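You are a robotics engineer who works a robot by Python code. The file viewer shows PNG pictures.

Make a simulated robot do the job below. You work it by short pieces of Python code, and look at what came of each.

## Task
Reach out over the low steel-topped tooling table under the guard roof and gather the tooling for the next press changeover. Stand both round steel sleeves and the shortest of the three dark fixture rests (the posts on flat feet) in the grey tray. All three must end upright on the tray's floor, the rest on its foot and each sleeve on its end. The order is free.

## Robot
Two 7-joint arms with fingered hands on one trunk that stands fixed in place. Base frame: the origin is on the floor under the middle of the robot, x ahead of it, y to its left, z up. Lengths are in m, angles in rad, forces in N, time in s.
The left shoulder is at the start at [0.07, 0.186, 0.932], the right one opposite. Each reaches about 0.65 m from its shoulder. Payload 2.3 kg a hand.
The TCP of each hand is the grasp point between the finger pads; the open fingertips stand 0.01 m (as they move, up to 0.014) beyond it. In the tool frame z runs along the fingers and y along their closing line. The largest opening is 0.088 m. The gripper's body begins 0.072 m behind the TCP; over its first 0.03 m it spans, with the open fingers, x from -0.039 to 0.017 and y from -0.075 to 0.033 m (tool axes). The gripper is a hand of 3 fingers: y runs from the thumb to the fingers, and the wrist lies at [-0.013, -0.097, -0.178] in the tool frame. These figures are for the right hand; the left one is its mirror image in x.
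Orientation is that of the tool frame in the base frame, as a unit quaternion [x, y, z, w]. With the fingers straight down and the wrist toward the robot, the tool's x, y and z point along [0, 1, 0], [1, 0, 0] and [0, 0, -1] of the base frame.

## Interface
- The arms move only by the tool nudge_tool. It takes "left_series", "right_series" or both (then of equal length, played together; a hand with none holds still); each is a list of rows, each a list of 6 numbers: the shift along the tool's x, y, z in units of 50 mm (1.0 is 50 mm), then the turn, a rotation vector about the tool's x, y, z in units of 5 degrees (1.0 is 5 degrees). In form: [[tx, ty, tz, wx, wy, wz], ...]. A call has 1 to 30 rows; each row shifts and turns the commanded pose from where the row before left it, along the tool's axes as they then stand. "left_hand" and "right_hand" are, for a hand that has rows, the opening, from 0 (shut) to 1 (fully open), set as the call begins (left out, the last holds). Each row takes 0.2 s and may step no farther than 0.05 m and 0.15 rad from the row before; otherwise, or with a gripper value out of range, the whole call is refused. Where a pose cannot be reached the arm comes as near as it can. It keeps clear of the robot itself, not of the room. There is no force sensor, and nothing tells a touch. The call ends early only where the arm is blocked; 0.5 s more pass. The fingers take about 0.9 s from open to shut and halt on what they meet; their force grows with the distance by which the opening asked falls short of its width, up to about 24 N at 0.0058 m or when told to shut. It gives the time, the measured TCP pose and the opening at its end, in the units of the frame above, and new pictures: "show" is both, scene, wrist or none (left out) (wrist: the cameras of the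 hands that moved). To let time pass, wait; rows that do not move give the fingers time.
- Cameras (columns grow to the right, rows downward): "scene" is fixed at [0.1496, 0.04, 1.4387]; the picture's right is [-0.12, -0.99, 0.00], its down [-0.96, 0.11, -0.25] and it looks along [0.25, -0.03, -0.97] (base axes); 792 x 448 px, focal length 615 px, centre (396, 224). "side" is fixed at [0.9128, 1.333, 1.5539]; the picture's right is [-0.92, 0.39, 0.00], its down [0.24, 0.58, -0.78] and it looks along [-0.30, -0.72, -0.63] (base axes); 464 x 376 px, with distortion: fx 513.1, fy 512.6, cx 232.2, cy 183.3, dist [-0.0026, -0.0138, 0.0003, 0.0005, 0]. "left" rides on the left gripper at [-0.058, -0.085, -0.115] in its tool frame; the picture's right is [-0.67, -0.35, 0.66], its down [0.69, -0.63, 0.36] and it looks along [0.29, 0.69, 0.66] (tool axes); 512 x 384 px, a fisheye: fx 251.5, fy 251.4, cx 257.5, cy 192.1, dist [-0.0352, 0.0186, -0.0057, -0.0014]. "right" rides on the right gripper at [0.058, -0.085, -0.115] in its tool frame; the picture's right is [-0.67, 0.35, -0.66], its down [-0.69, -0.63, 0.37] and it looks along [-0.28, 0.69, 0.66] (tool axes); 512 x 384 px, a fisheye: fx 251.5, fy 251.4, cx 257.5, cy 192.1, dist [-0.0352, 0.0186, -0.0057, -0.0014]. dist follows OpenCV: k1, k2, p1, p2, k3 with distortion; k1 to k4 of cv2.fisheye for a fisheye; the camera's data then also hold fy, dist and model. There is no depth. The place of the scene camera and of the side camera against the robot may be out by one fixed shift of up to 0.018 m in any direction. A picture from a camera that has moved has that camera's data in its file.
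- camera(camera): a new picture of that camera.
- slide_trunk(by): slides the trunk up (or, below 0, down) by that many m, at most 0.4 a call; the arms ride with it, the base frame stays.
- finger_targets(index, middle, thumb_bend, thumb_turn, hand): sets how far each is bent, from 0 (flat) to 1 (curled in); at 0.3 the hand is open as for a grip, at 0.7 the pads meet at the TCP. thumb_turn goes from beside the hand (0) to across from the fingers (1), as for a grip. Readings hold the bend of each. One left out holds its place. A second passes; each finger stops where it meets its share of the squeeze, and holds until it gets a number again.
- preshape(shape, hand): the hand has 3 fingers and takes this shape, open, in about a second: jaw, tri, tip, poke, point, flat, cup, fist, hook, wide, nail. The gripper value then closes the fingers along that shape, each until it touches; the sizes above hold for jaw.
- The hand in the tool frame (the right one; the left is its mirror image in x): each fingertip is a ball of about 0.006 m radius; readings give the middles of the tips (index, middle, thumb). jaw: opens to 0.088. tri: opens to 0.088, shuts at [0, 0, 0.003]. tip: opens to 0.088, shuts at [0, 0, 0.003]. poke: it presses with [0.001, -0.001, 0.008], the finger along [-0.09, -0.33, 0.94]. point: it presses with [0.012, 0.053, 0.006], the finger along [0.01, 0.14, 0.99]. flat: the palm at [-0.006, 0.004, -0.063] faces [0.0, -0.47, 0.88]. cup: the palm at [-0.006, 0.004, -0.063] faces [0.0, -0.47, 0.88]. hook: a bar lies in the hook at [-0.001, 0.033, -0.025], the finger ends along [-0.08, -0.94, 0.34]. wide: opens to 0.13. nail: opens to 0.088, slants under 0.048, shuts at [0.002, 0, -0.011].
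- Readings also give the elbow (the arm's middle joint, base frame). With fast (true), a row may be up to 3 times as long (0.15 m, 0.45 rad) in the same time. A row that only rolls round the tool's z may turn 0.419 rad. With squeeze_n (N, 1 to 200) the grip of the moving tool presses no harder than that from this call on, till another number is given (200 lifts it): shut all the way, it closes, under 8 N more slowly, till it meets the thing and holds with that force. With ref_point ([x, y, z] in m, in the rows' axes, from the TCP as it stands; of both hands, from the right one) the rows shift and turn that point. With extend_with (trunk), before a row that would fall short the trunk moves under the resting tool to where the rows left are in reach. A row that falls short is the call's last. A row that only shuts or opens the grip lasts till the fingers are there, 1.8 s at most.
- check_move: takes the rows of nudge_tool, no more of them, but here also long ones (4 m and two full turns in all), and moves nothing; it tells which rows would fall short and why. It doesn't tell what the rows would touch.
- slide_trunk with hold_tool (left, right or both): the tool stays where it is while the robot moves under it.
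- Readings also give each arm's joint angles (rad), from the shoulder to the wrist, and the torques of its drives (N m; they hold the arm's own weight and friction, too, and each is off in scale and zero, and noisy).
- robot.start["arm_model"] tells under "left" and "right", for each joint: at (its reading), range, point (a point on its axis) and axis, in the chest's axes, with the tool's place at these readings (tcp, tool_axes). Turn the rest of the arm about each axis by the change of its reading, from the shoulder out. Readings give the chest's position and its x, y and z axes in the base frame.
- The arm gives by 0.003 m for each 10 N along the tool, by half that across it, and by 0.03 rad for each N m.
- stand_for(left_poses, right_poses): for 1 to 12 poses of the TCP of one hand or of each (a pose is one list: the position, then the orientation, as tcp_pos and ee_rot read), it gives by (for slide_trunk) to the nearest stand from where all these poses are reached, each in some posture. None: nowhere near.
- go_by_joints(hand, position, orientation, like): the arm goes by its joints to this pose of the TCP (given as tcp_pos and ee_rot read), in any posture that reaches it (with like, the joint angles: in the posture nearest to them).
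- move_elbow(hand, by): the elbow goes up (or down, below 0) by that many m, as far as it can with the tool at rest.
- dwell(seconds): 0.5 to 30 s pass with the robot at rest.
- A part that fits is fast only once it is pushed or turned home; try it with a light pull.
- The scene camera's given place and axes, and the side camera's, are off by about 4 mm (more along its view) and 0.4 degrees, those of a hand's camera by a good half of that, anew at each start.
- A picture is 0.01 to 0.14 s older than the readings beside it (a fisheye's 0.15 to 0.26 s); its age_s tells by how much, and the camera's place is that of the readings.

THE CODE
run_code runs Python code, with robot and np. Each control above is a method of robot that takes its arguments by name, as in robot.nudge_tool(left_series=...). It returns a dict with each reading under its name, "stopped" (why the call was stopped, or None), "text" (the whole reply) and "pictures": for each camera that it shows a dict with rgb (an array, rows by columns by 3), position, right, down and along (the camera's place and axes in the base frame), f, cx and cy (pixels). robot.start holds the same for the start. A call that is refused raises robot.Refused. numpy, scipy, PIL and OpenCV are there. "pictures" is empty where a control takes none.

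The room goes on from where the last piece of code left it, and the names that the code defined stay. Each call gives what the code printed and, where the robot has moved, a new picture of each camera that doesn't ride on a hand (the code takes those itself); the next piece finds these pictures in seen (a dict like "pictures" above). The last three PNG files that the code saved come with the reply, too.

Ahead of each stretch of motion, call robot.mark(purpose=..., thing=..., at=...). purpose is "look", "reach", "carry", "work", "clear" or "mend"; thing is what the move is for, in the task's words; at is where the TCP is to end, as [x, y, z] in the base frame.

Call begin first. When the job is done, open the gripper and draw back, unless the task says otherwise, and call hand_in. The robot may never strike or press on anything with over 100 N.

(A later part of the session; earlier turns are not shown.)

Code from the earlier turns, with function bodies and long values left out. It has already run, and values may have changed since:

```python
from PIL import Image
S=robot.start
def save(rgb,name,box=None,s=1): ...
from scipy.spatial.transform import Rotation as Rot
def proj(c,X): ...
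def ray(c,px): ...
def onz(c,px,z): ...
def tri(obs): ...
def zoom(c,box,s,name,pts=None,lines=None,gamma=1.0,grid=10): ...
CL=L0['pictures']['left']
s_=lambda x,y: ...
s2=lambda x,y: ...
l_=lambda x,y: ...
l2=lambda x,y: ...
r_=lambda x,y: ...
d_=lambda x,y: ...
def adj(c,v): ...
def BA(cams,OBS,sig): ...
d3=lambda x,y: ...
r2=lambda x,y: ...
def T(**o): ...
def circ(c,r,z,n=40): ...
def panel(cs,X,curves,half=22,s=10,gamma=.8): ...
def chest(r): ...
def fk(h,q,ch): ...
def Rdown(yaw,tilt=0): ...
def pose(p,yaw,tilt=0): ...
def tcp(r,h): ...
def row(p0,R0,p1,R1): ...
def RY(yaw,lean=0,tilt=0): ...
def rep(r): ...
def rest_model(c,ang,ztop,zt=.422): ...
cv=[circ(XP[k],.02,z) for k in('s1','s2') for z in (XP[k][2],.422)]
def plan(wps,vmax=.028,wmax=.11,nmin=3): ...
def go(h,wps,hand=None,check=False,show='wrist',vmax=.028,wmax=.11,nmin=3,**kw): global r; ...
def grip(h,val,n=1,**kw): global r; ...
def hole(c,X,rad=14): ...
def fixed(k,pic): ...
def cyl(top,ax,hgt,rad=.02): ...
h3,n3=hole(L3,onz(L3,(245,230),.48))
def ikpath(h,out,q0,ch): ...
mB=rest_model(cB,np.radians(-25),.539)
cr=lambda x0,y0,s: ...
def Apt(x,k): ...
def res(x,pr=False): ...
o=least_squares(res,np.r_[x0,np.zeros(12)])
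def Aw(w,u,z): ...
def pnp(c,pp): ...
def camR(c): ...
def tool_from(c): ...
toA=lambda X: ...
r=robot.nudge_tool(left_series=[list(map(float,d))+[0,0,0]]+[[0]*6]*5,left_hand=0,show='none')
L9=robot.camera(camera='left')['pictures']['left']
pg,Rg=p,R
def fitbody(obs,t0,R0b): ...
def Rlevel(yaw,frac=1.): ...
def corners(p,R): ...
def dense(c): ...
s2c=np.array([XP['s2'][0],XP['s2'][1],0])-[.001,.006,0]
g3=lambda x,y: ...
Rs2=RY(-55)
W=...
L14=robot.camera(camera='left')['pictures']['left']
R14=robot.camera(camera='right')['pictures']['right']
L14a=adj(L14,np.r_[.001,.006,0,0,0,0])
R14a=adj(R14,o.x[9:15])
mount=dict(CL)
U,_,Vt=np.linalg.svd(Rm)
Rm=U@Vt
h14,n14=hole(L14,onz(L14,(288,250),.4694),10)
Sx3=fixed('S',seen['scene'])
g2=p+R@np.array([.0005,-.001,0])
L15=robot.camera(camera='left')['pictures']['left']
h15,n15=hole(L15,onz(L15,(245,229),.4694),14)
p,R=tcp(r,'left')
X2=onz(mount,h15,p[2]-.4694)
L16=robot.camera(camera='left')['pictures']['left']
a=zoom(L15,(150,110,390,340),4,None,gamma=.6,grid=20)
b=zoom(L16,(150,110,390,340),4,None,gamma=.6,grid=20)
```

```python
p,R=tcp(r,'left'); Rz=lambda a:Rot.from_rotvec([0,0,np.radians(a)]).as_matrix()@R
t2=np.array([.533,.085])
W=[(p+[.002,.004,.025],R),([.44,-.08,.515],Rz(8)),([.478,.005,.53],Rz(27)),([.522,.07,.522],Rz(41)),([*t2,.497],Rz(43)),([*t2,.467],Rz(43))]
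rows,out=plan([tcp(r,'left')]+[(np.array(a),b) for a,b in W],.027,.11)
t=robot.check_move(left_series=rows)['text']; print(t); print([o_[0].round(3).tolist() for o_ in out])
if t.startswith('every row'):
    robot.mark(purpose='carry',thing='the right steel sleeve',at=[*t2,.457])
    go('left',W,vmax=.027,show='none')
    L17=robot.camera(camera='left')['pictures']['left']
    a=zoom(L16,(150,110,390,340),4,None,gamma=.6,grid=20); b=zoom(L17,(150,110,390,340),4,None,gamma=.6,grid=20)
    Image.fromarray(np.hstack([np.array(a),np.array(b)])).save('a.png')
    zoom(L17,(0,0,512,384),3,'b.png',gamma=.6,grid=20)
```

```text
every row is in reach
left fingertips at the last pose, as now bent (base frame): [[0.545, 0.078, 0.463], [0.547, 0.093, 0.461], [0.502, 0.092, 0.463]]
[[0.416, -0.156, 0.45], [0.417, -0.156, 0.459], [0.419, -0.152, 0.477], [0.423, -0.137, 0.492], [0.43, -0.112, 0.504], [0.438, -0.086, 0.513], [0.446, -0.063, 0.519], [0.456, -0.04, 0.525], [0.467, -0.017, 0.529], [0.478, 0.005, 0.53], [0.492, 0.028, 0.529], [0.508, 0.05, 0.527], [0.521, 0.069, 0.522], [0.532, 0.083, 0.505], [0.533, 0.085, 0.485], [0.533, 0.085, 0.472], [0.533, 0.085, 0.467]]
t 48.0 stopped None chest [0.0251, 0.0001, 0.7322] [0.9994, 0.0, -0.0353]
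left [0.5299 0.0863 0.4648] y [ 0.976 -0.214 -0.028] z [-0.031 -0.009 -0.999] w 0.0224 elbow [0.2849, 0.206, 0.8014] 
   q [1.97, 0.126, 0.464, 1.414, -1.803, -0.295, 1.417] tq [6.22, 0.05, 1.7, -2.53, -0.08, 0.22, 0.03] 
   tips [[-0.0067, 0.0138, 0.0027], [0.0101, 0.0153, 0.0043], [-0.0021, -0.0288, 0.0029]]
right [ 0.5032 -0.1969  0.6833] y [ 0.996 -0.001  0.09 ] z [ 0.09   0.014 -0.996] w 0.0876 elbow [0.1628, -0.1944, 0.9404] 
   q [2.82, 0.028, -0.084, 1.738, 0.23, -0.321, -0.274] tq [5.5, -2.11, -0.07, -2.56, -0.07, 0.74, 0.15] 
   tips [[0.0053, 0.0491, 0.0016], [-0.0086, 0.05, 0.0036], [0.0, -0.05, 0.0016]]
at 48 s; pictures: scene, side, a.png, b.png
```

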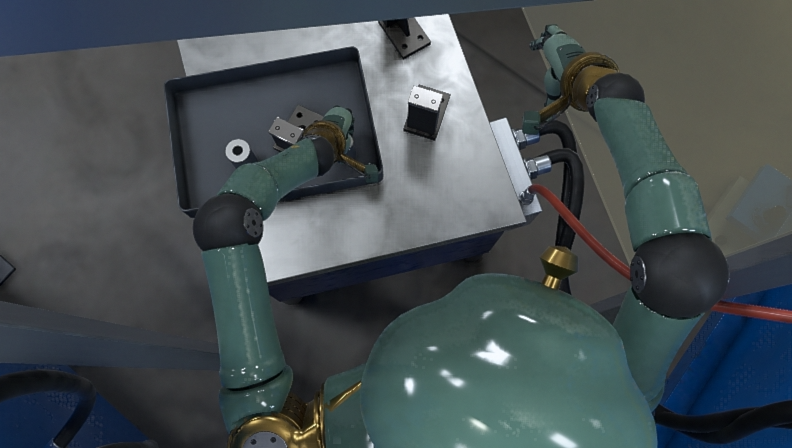

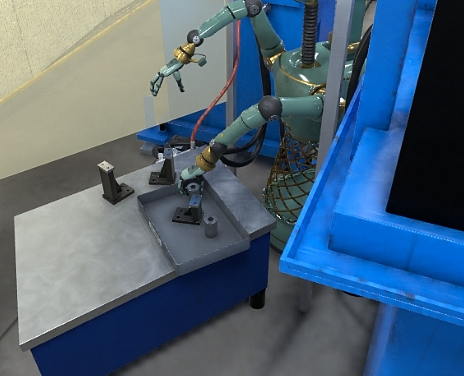

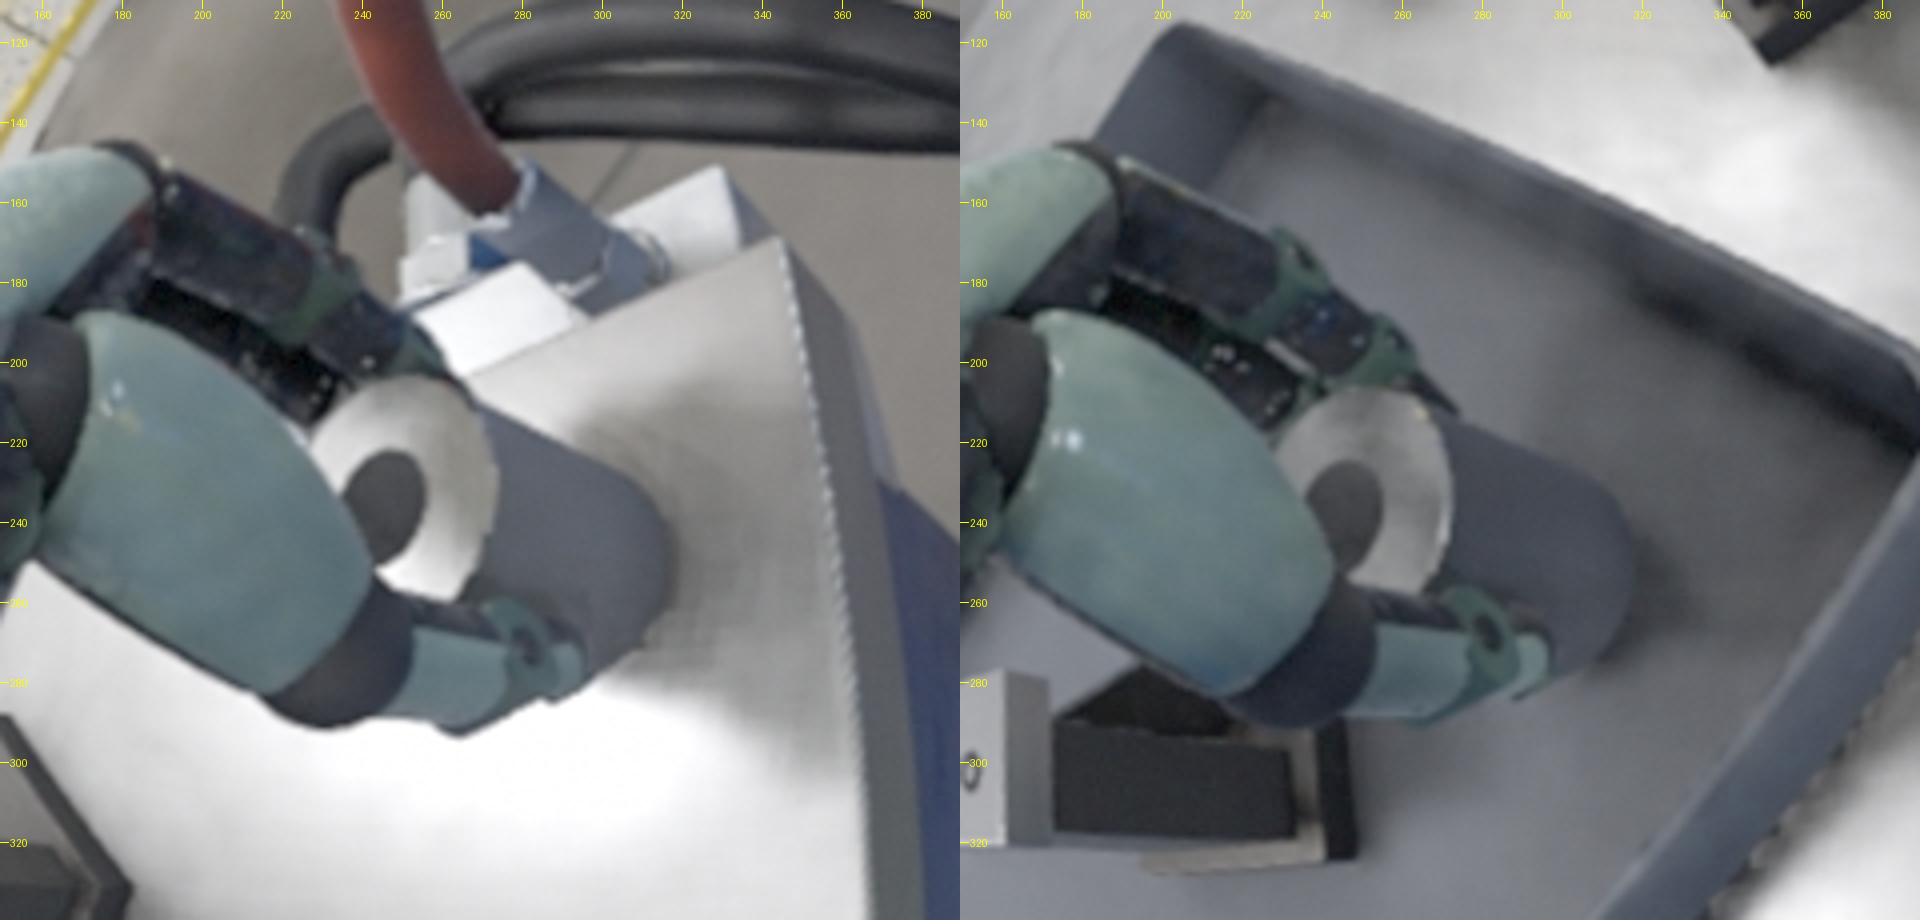

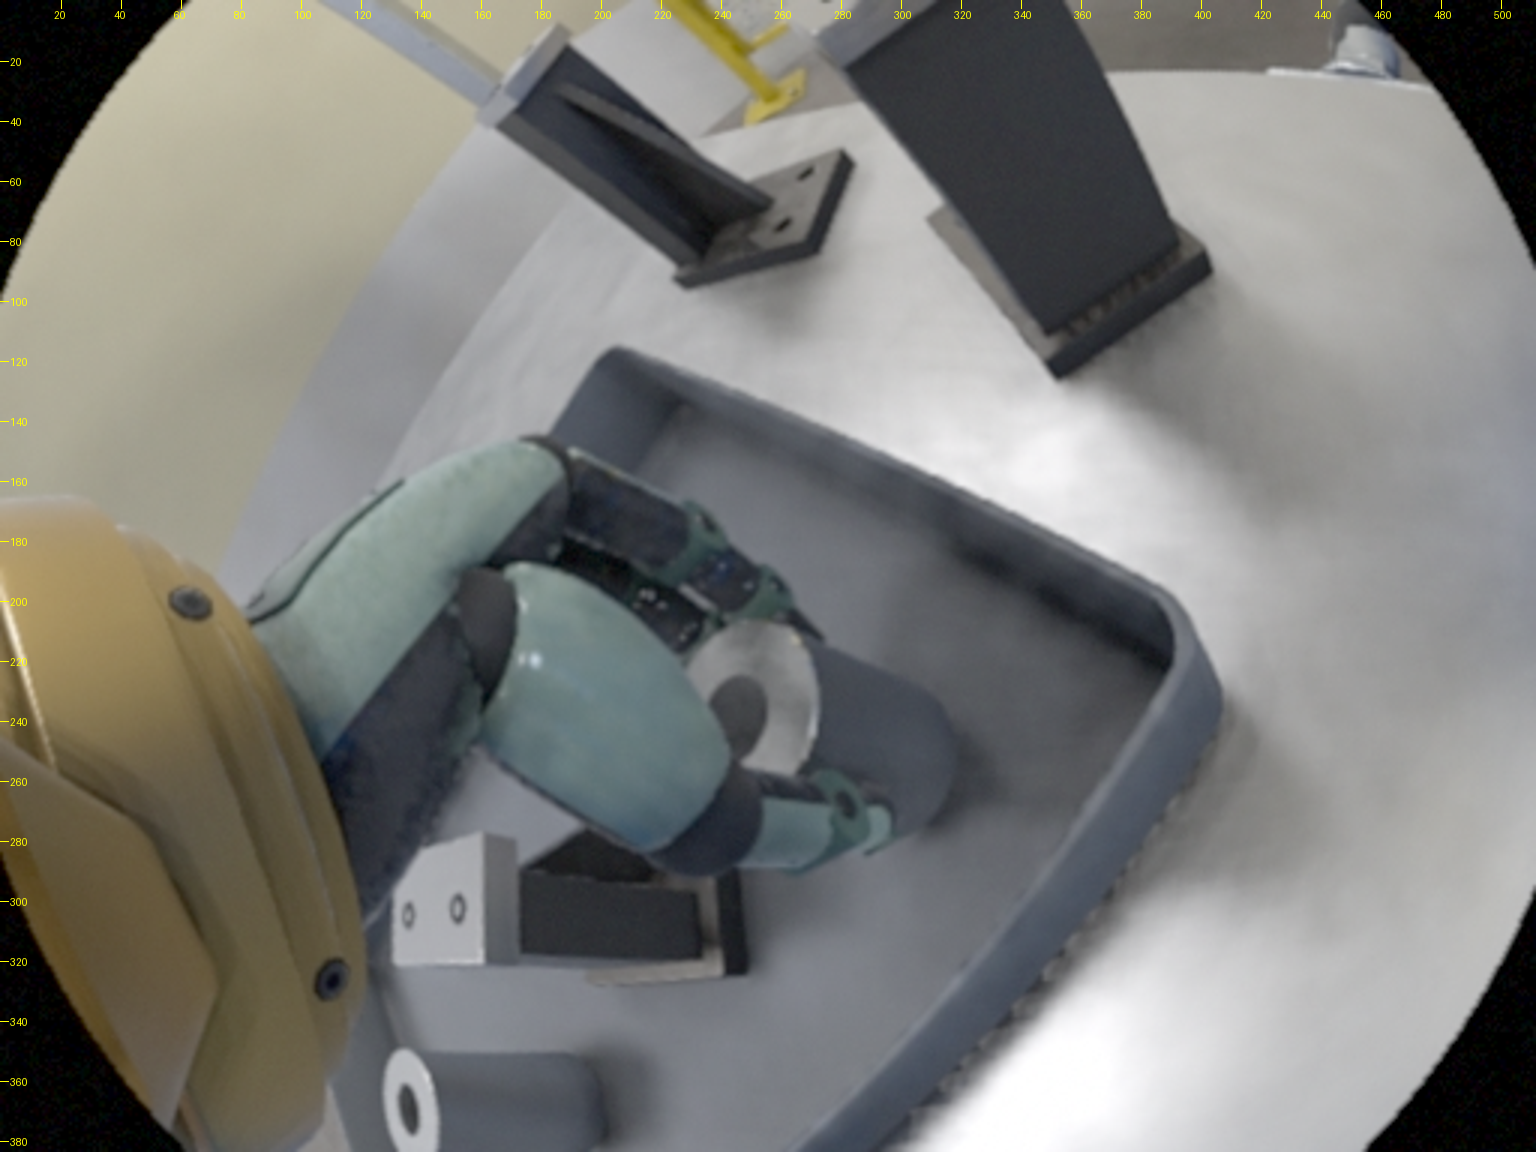

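```python
p,R=tcp(r,'left')
go('left',[(p+[0,0,-.0115],R)],vmax=.007,show='none')
L18=robot.camera(camera='left')['pictures']['left']
a=zoom(L17,(190,160,390,320),4,None,gamma=.6,grid=20); b=zoom(L18,(190,160,390,320),4,None,gamma=.6,grid=20)
Image.fromarray(np.hstack([np.array(a),np.array(b)])).save('a.png')
```

```text
t 49.2 stopped None chest [0.0248, -0.0, 0.7323] [0.9994, 0.0, -0.0348]
left [0.531  0.0852 0.4552] y [ 0.975 -0.222 -0.027] z [-0.029 -0.008 -1.   ] w 0.0224 elbow [0.291, 0.2041, 0.7884] 
   q [1.922, 0.145, 0.497, 1.393, -1.871, -0.316, 1.438] tq [5.78, -0.01, 1.31, -2.07, -0.06, 0.07, 0.02] 
   tips [[-0.0067, 0.0138, 0.0027], [0.0101, 0.0153, 0.0043], [-0.0014, -0.029, 0.004]]
right [ 0.5029 -0.1971  0.6834] y [ 0.996 -0.001  0.09 ] z [ 0.09   0.014 -0.996] w 0.0876 elbow [0.1628, -0.1944, 0.9404] 
   q [2.82, 0.028, -0.084, 1.737, 0.23, -0.321, -0.274] tq [5.3, -2.42, -0.14, -2.63, -0.1, 0.78, 0.15] 
   tips [[0.0053, 0.0491, 0.0016], [-0.0086, 0.05, 0.0036], [0.0, -0.05, 0.0016]]
at 49 s; pictures: scene, side, a.png
```

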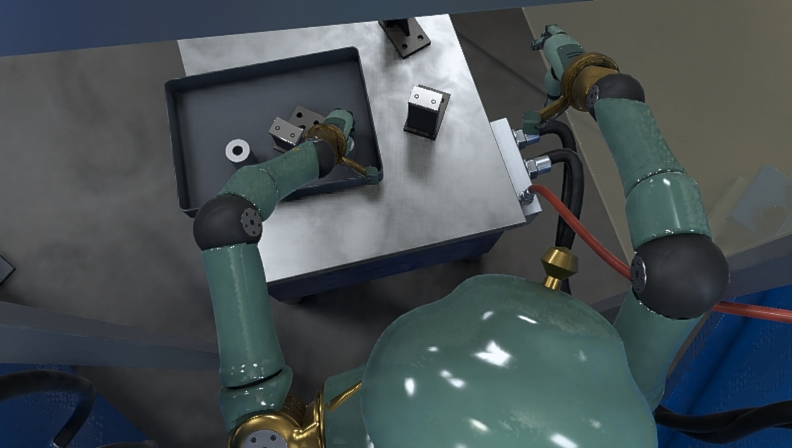

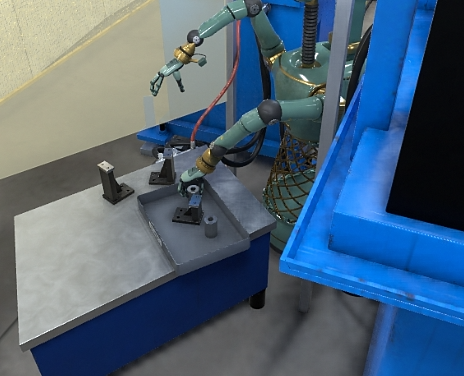

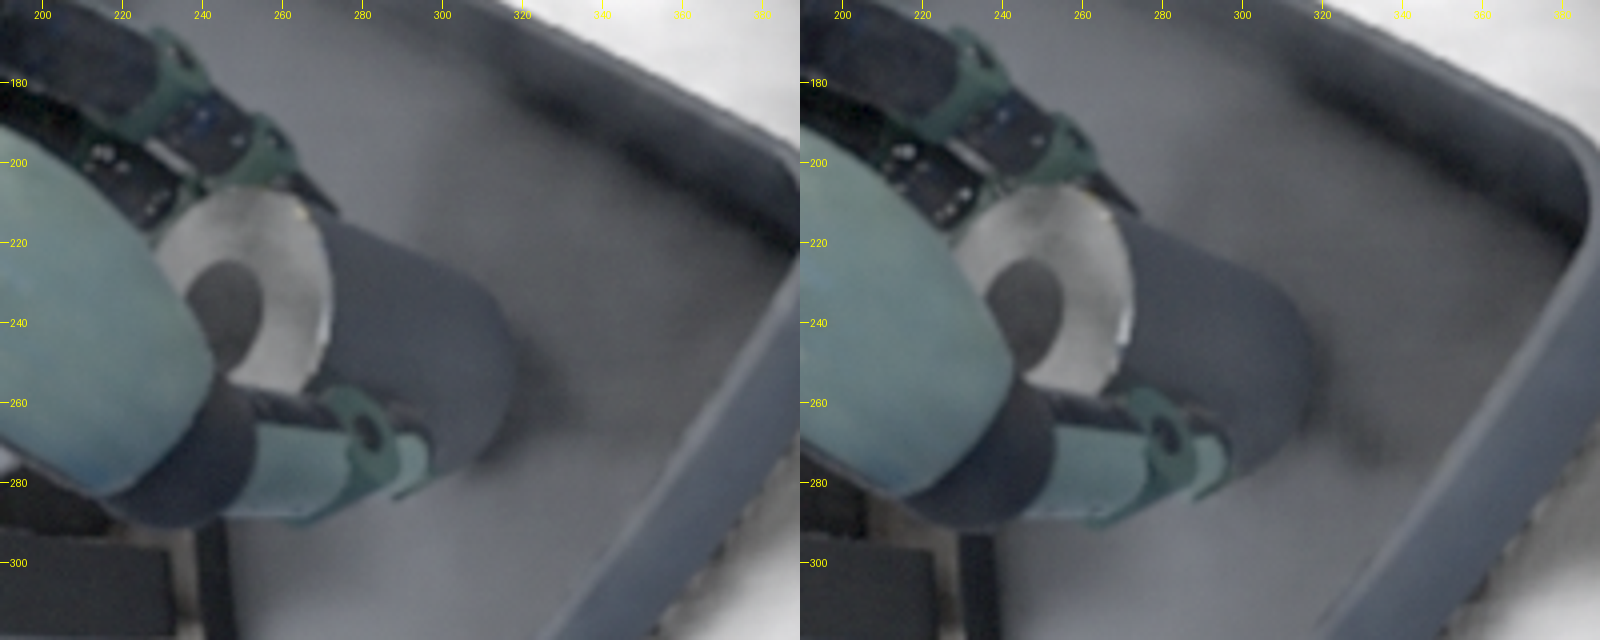

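```python
robot.mark(purpose='clear',thing='the right steel sleeve',at=[.44,.14,.62])
grip('left',.74)
L19=robot.camera(camera='left')['pictures']['left']
a=zoom(L18,(190,160,390,320),4,None,gamma=.6,grid=20); b=zoom(L19,(190,160,390,320),4,None,gamma=.6,grid=20)
Image.fromarray(np.hstack([np.array(a),np.array(b)])).save('a.png')
p,R=tcp(r,'left')
W=[(p+[0,0,.045],R),([.505,.095,.565],R),([.45,.125,.61],R)]
rows,out=plan([tcp(r,'left')]+[(np.array(a),b) for a,b in W],.028,.11)
print(robot.check_move(left_series=rows)['text']); print([(o_[0].round(3).tolist(),e.round(3).tolist()) for o_,(q_,e) in zip(out,ikpath('left',out,r['left_joint angles'],chest(r)))])
```

```text
t 50.5 stopped None chest [0.0244, 0.0001, 0.7344] [0.9994, 0.0001, -0.0343]
left [0.5309 0.0854 0.4551] y [ 0.976 -0.217 -0.025] z [-0.028 -0.01  -1.   ] w 0.0642 elbow [0.2893, 0.2061, 0.791] 
   q [1.916, 0.145, 0.499, 1.391, -1.88, -0.318, 1.449] tq [5.43, 0.16, 1.46, -1.48, -0.08, 0.06, 0.04] 
   tips [[-0.006, 0.0381, 0.0039], [0.0092, 0.0377, 0.0042], [0.0007, -0.0398, 0.0021]]
right [ 0.5031 -0.1969  0.6834] y [ 0.996 -0.001  0.09 ] z [ 0.09   0.014 -0.996] w 0.0876 elbow [0.1656, -0.194, 0.941] 
   q [2.817, 0.028, -0.084, 1.735, 0.23, -0.323, -0.274] tq [5.69, -2.25, -0.04, -2.64, -0.11, 0.77, 0.16] 
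   tips [[0.0053, 0.0491, 0.0016], [-0.0086, 0.05, 0.0036], [0.0, -0.05, 0.0016]]
every row is in reach
left fingertips at the last pose, as now bent (base frame): [[0.481, 0.112, 0.603], [0.485, 0.128, 0.603], [0.406, 0.134, 0.605]]
[([0.531, 0.085, 0.455], [0.287, 0.209, 0.781]), ([0.531, 0.085, 0.463], [0.285, 0.211, 0.786]), ([0.531, 0.085, 0.483], [0.281, 0.217, 0.798]), ([0.53, 0.086, 0.508], [0.276, 0.224, 0.811]), ([0.523, 0.088, 0.533], [0.267, 0.232, 0.828]), ([0.511, 0.093, 0.556], [0.255, 0.242, 0.846]), ([0.498, 0.098, 0.575], [0.243, 0.252, 0.86]), ([0.481, 0.107, 0.591], [0.227, 0.265, 0.873]), ([0.465, 0.117, 0.602], [0.212, 0.278, 0.882]), ([0.454, 0.123, 0.608], [0.202, 0.286, 0.886]), ([0.45, 0.125, 0.61], [0.198, 0.289, 0.887])]
at 51 s; pictures: scene, side, a.png
```

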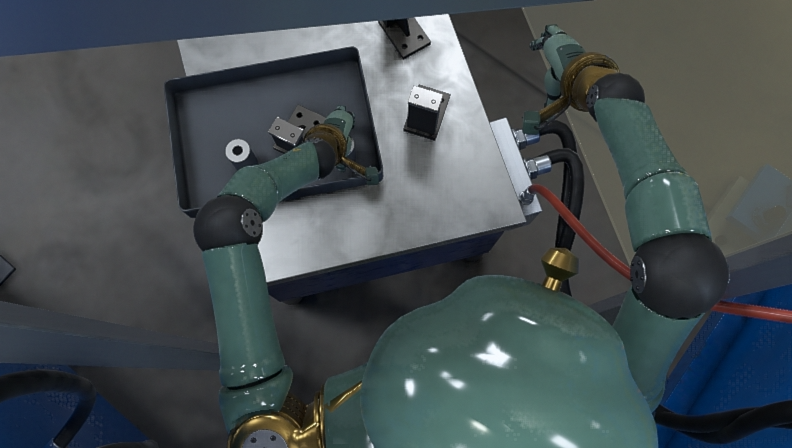

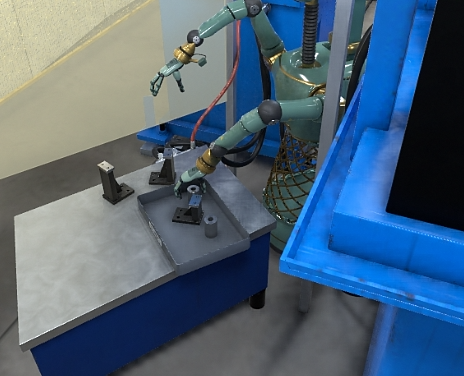

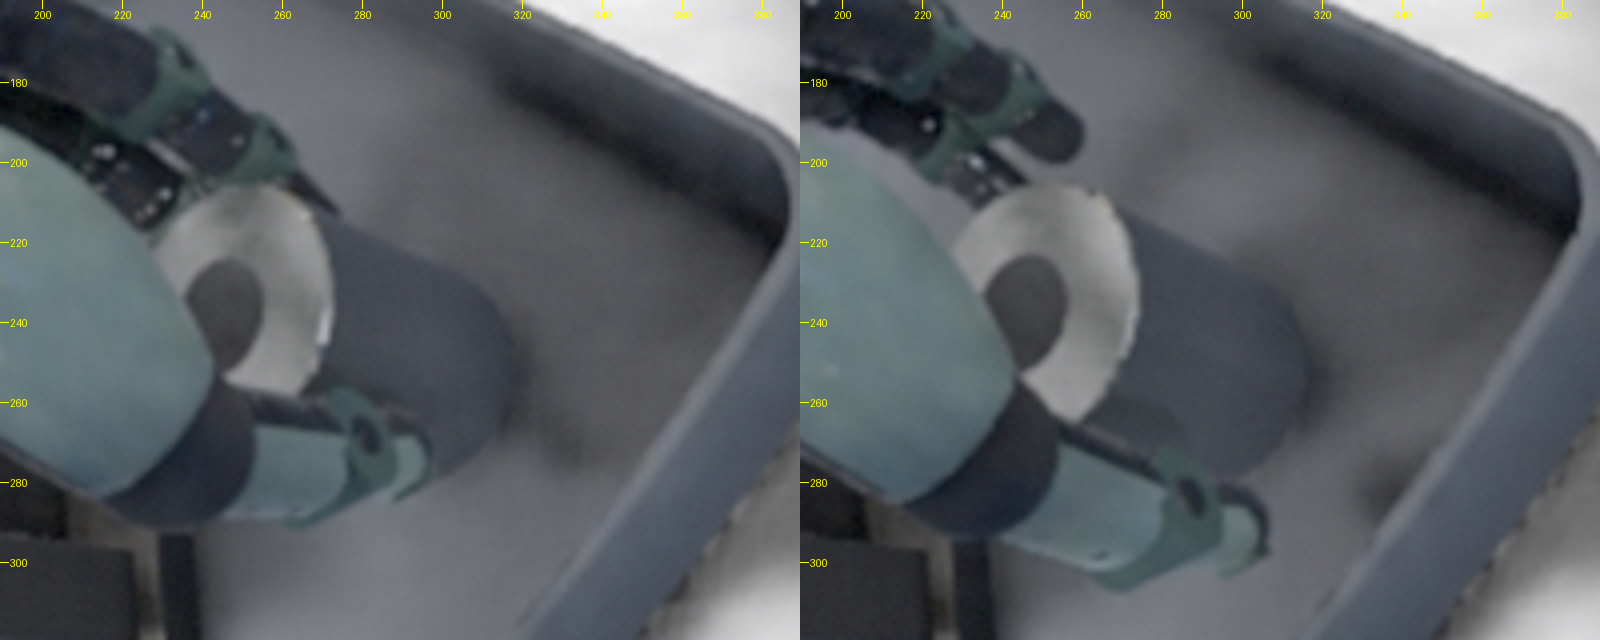

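```python
W=[(p+[0,0,.045],R),([.515,.072,.565],R),([.485,.05,.62],R)]
rows,out=plan([tcp(r,'left')]+[(np.array(a),b) for a,b in W],.028,.11)
t=robot.check_move(left_series=rows)['text']; print(t)
el=np.array([e for q_,e in ikpath('left',out,r['left_joint angles'],chest(r))]); print(el.round(3).tolist())
if t.startswith('every row') and el[:,1].max()<.255:
    robot.mark(purpose='clear',thing='the right steel sleeve',at=[.485,.05,.62])
    go('left',W,show='none')
    L20=robot.camera(camera='left')['pictures']['left']; zoom(L20,(0,0,512,384),3,'b.png',gamma=.6,grid=0)
    Sx4=fixed('S',robot.camera(camera='scene')['pictures']['scene']); Dx4=fixed('D',robot.camera(camera='side')['pictures']['side'])
    zoom(Dx4,(85,125,285,290),7,'a.png',gamma=.7,grid=0)
```

```text
every row is in reach
left fingertips at the last pose, as now bent (base frame): [[0.517, 0.038, 0.614], [0.52, 0.053, 0.614], [0.442, 0.06, 0.616]]
[[0.287, 0.209, 0.781], [0.285, 0.212, 0.787], [0.281, 0.217, 0.799], [0.275, 0.224, 0.813], [0.268, 0.227, 0.829], [0.26, 0.228, 0.845], [0.251, 0.229, 0.859], [0.243, 0.228, 0.87], [0.237, 0.227, 0.877], [0.236, 0.227, 0.879]]
t 53.5 stopped None chest [0.0241, 0.0001, 0.7344] [0.9994, 0.0, -0.0338]
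left [0.4808 0.0507 0.6177] y [ 0.977 -0.211 -0.008] z [-0.011 -0.012 -1.   ] w 0.0643 elbow [0.2258, 0.2154, 0.8989] 
   q [2.473, 0.199, 0.668, 1.738, -1.34, -0.574, 1.136] tq [4.59, 1.22, 1.34, -1.68, -0.21, 0.22, 0.06] 
   tips [[-0.006, 0.0381, 0.0039], [0.0092, 0.0377, 0.0042], [0.0007, -0.0398, 0.0021]]
right [ 0.5031 -0.1971  0.6834] y [ 0.996 -0.001  0.09 ] z [ 0.09   0.014 -0.996] w 0.0876 elbow [0.1656, -0.194, 0.941] 
   q [2.815, 0.028, -0.084, 1.733, 0.23, -0.323, -0.274] tq [5.75, -2.11, -0.04, -2.31, -0.06, 0.74, 0.19] 
   tips [[0.0053, 0.0491, 0.0016], [-0.0086, 0.05, 0.0036], [0.0, -0.05, 0.0016]]
at 53 s; pictures: scene, side, b.png, a.png
```

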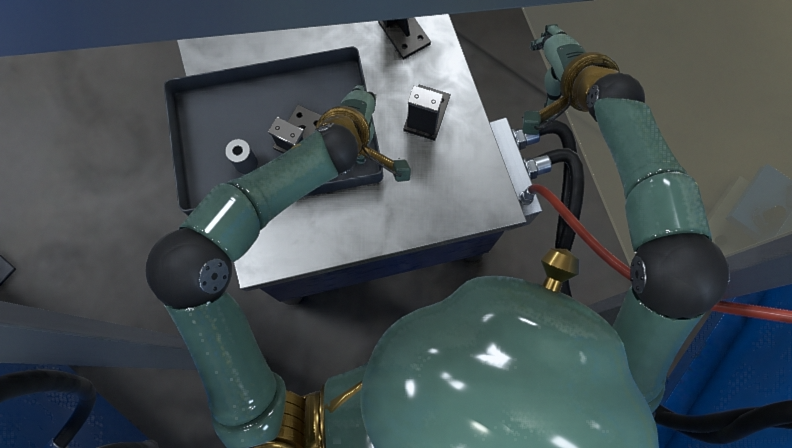

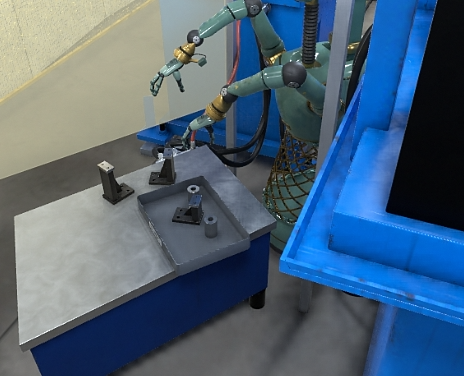

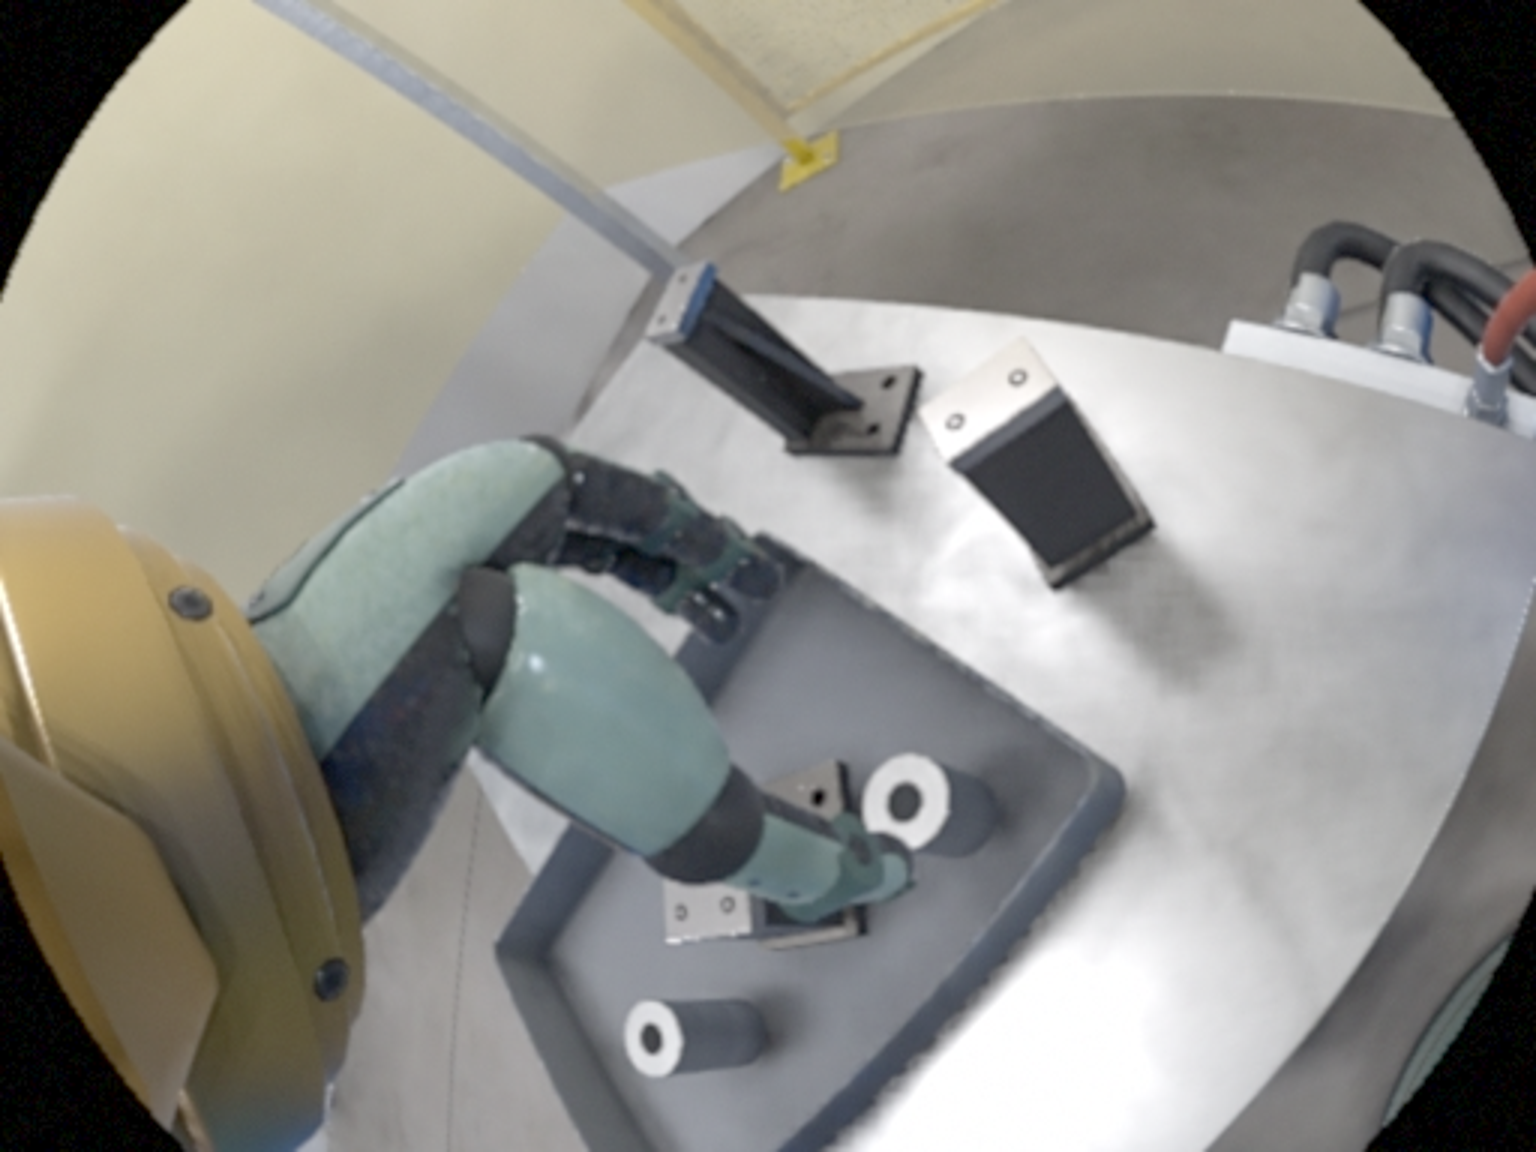

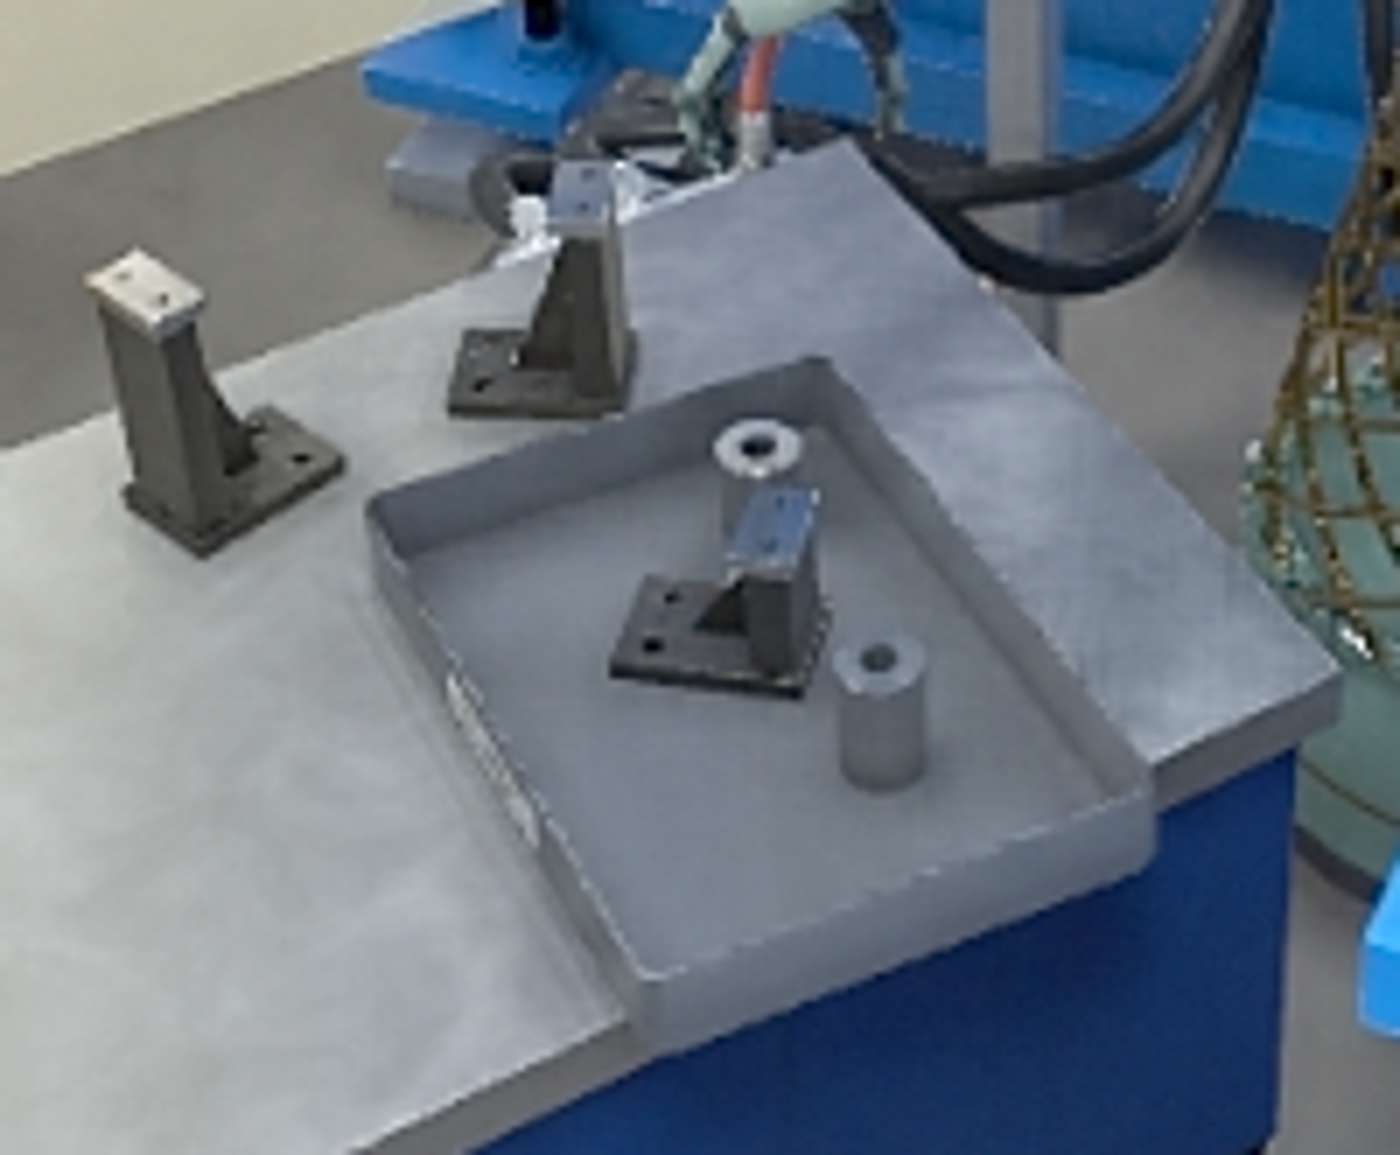

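Request:
hand_in()

```text
Handed in.
```

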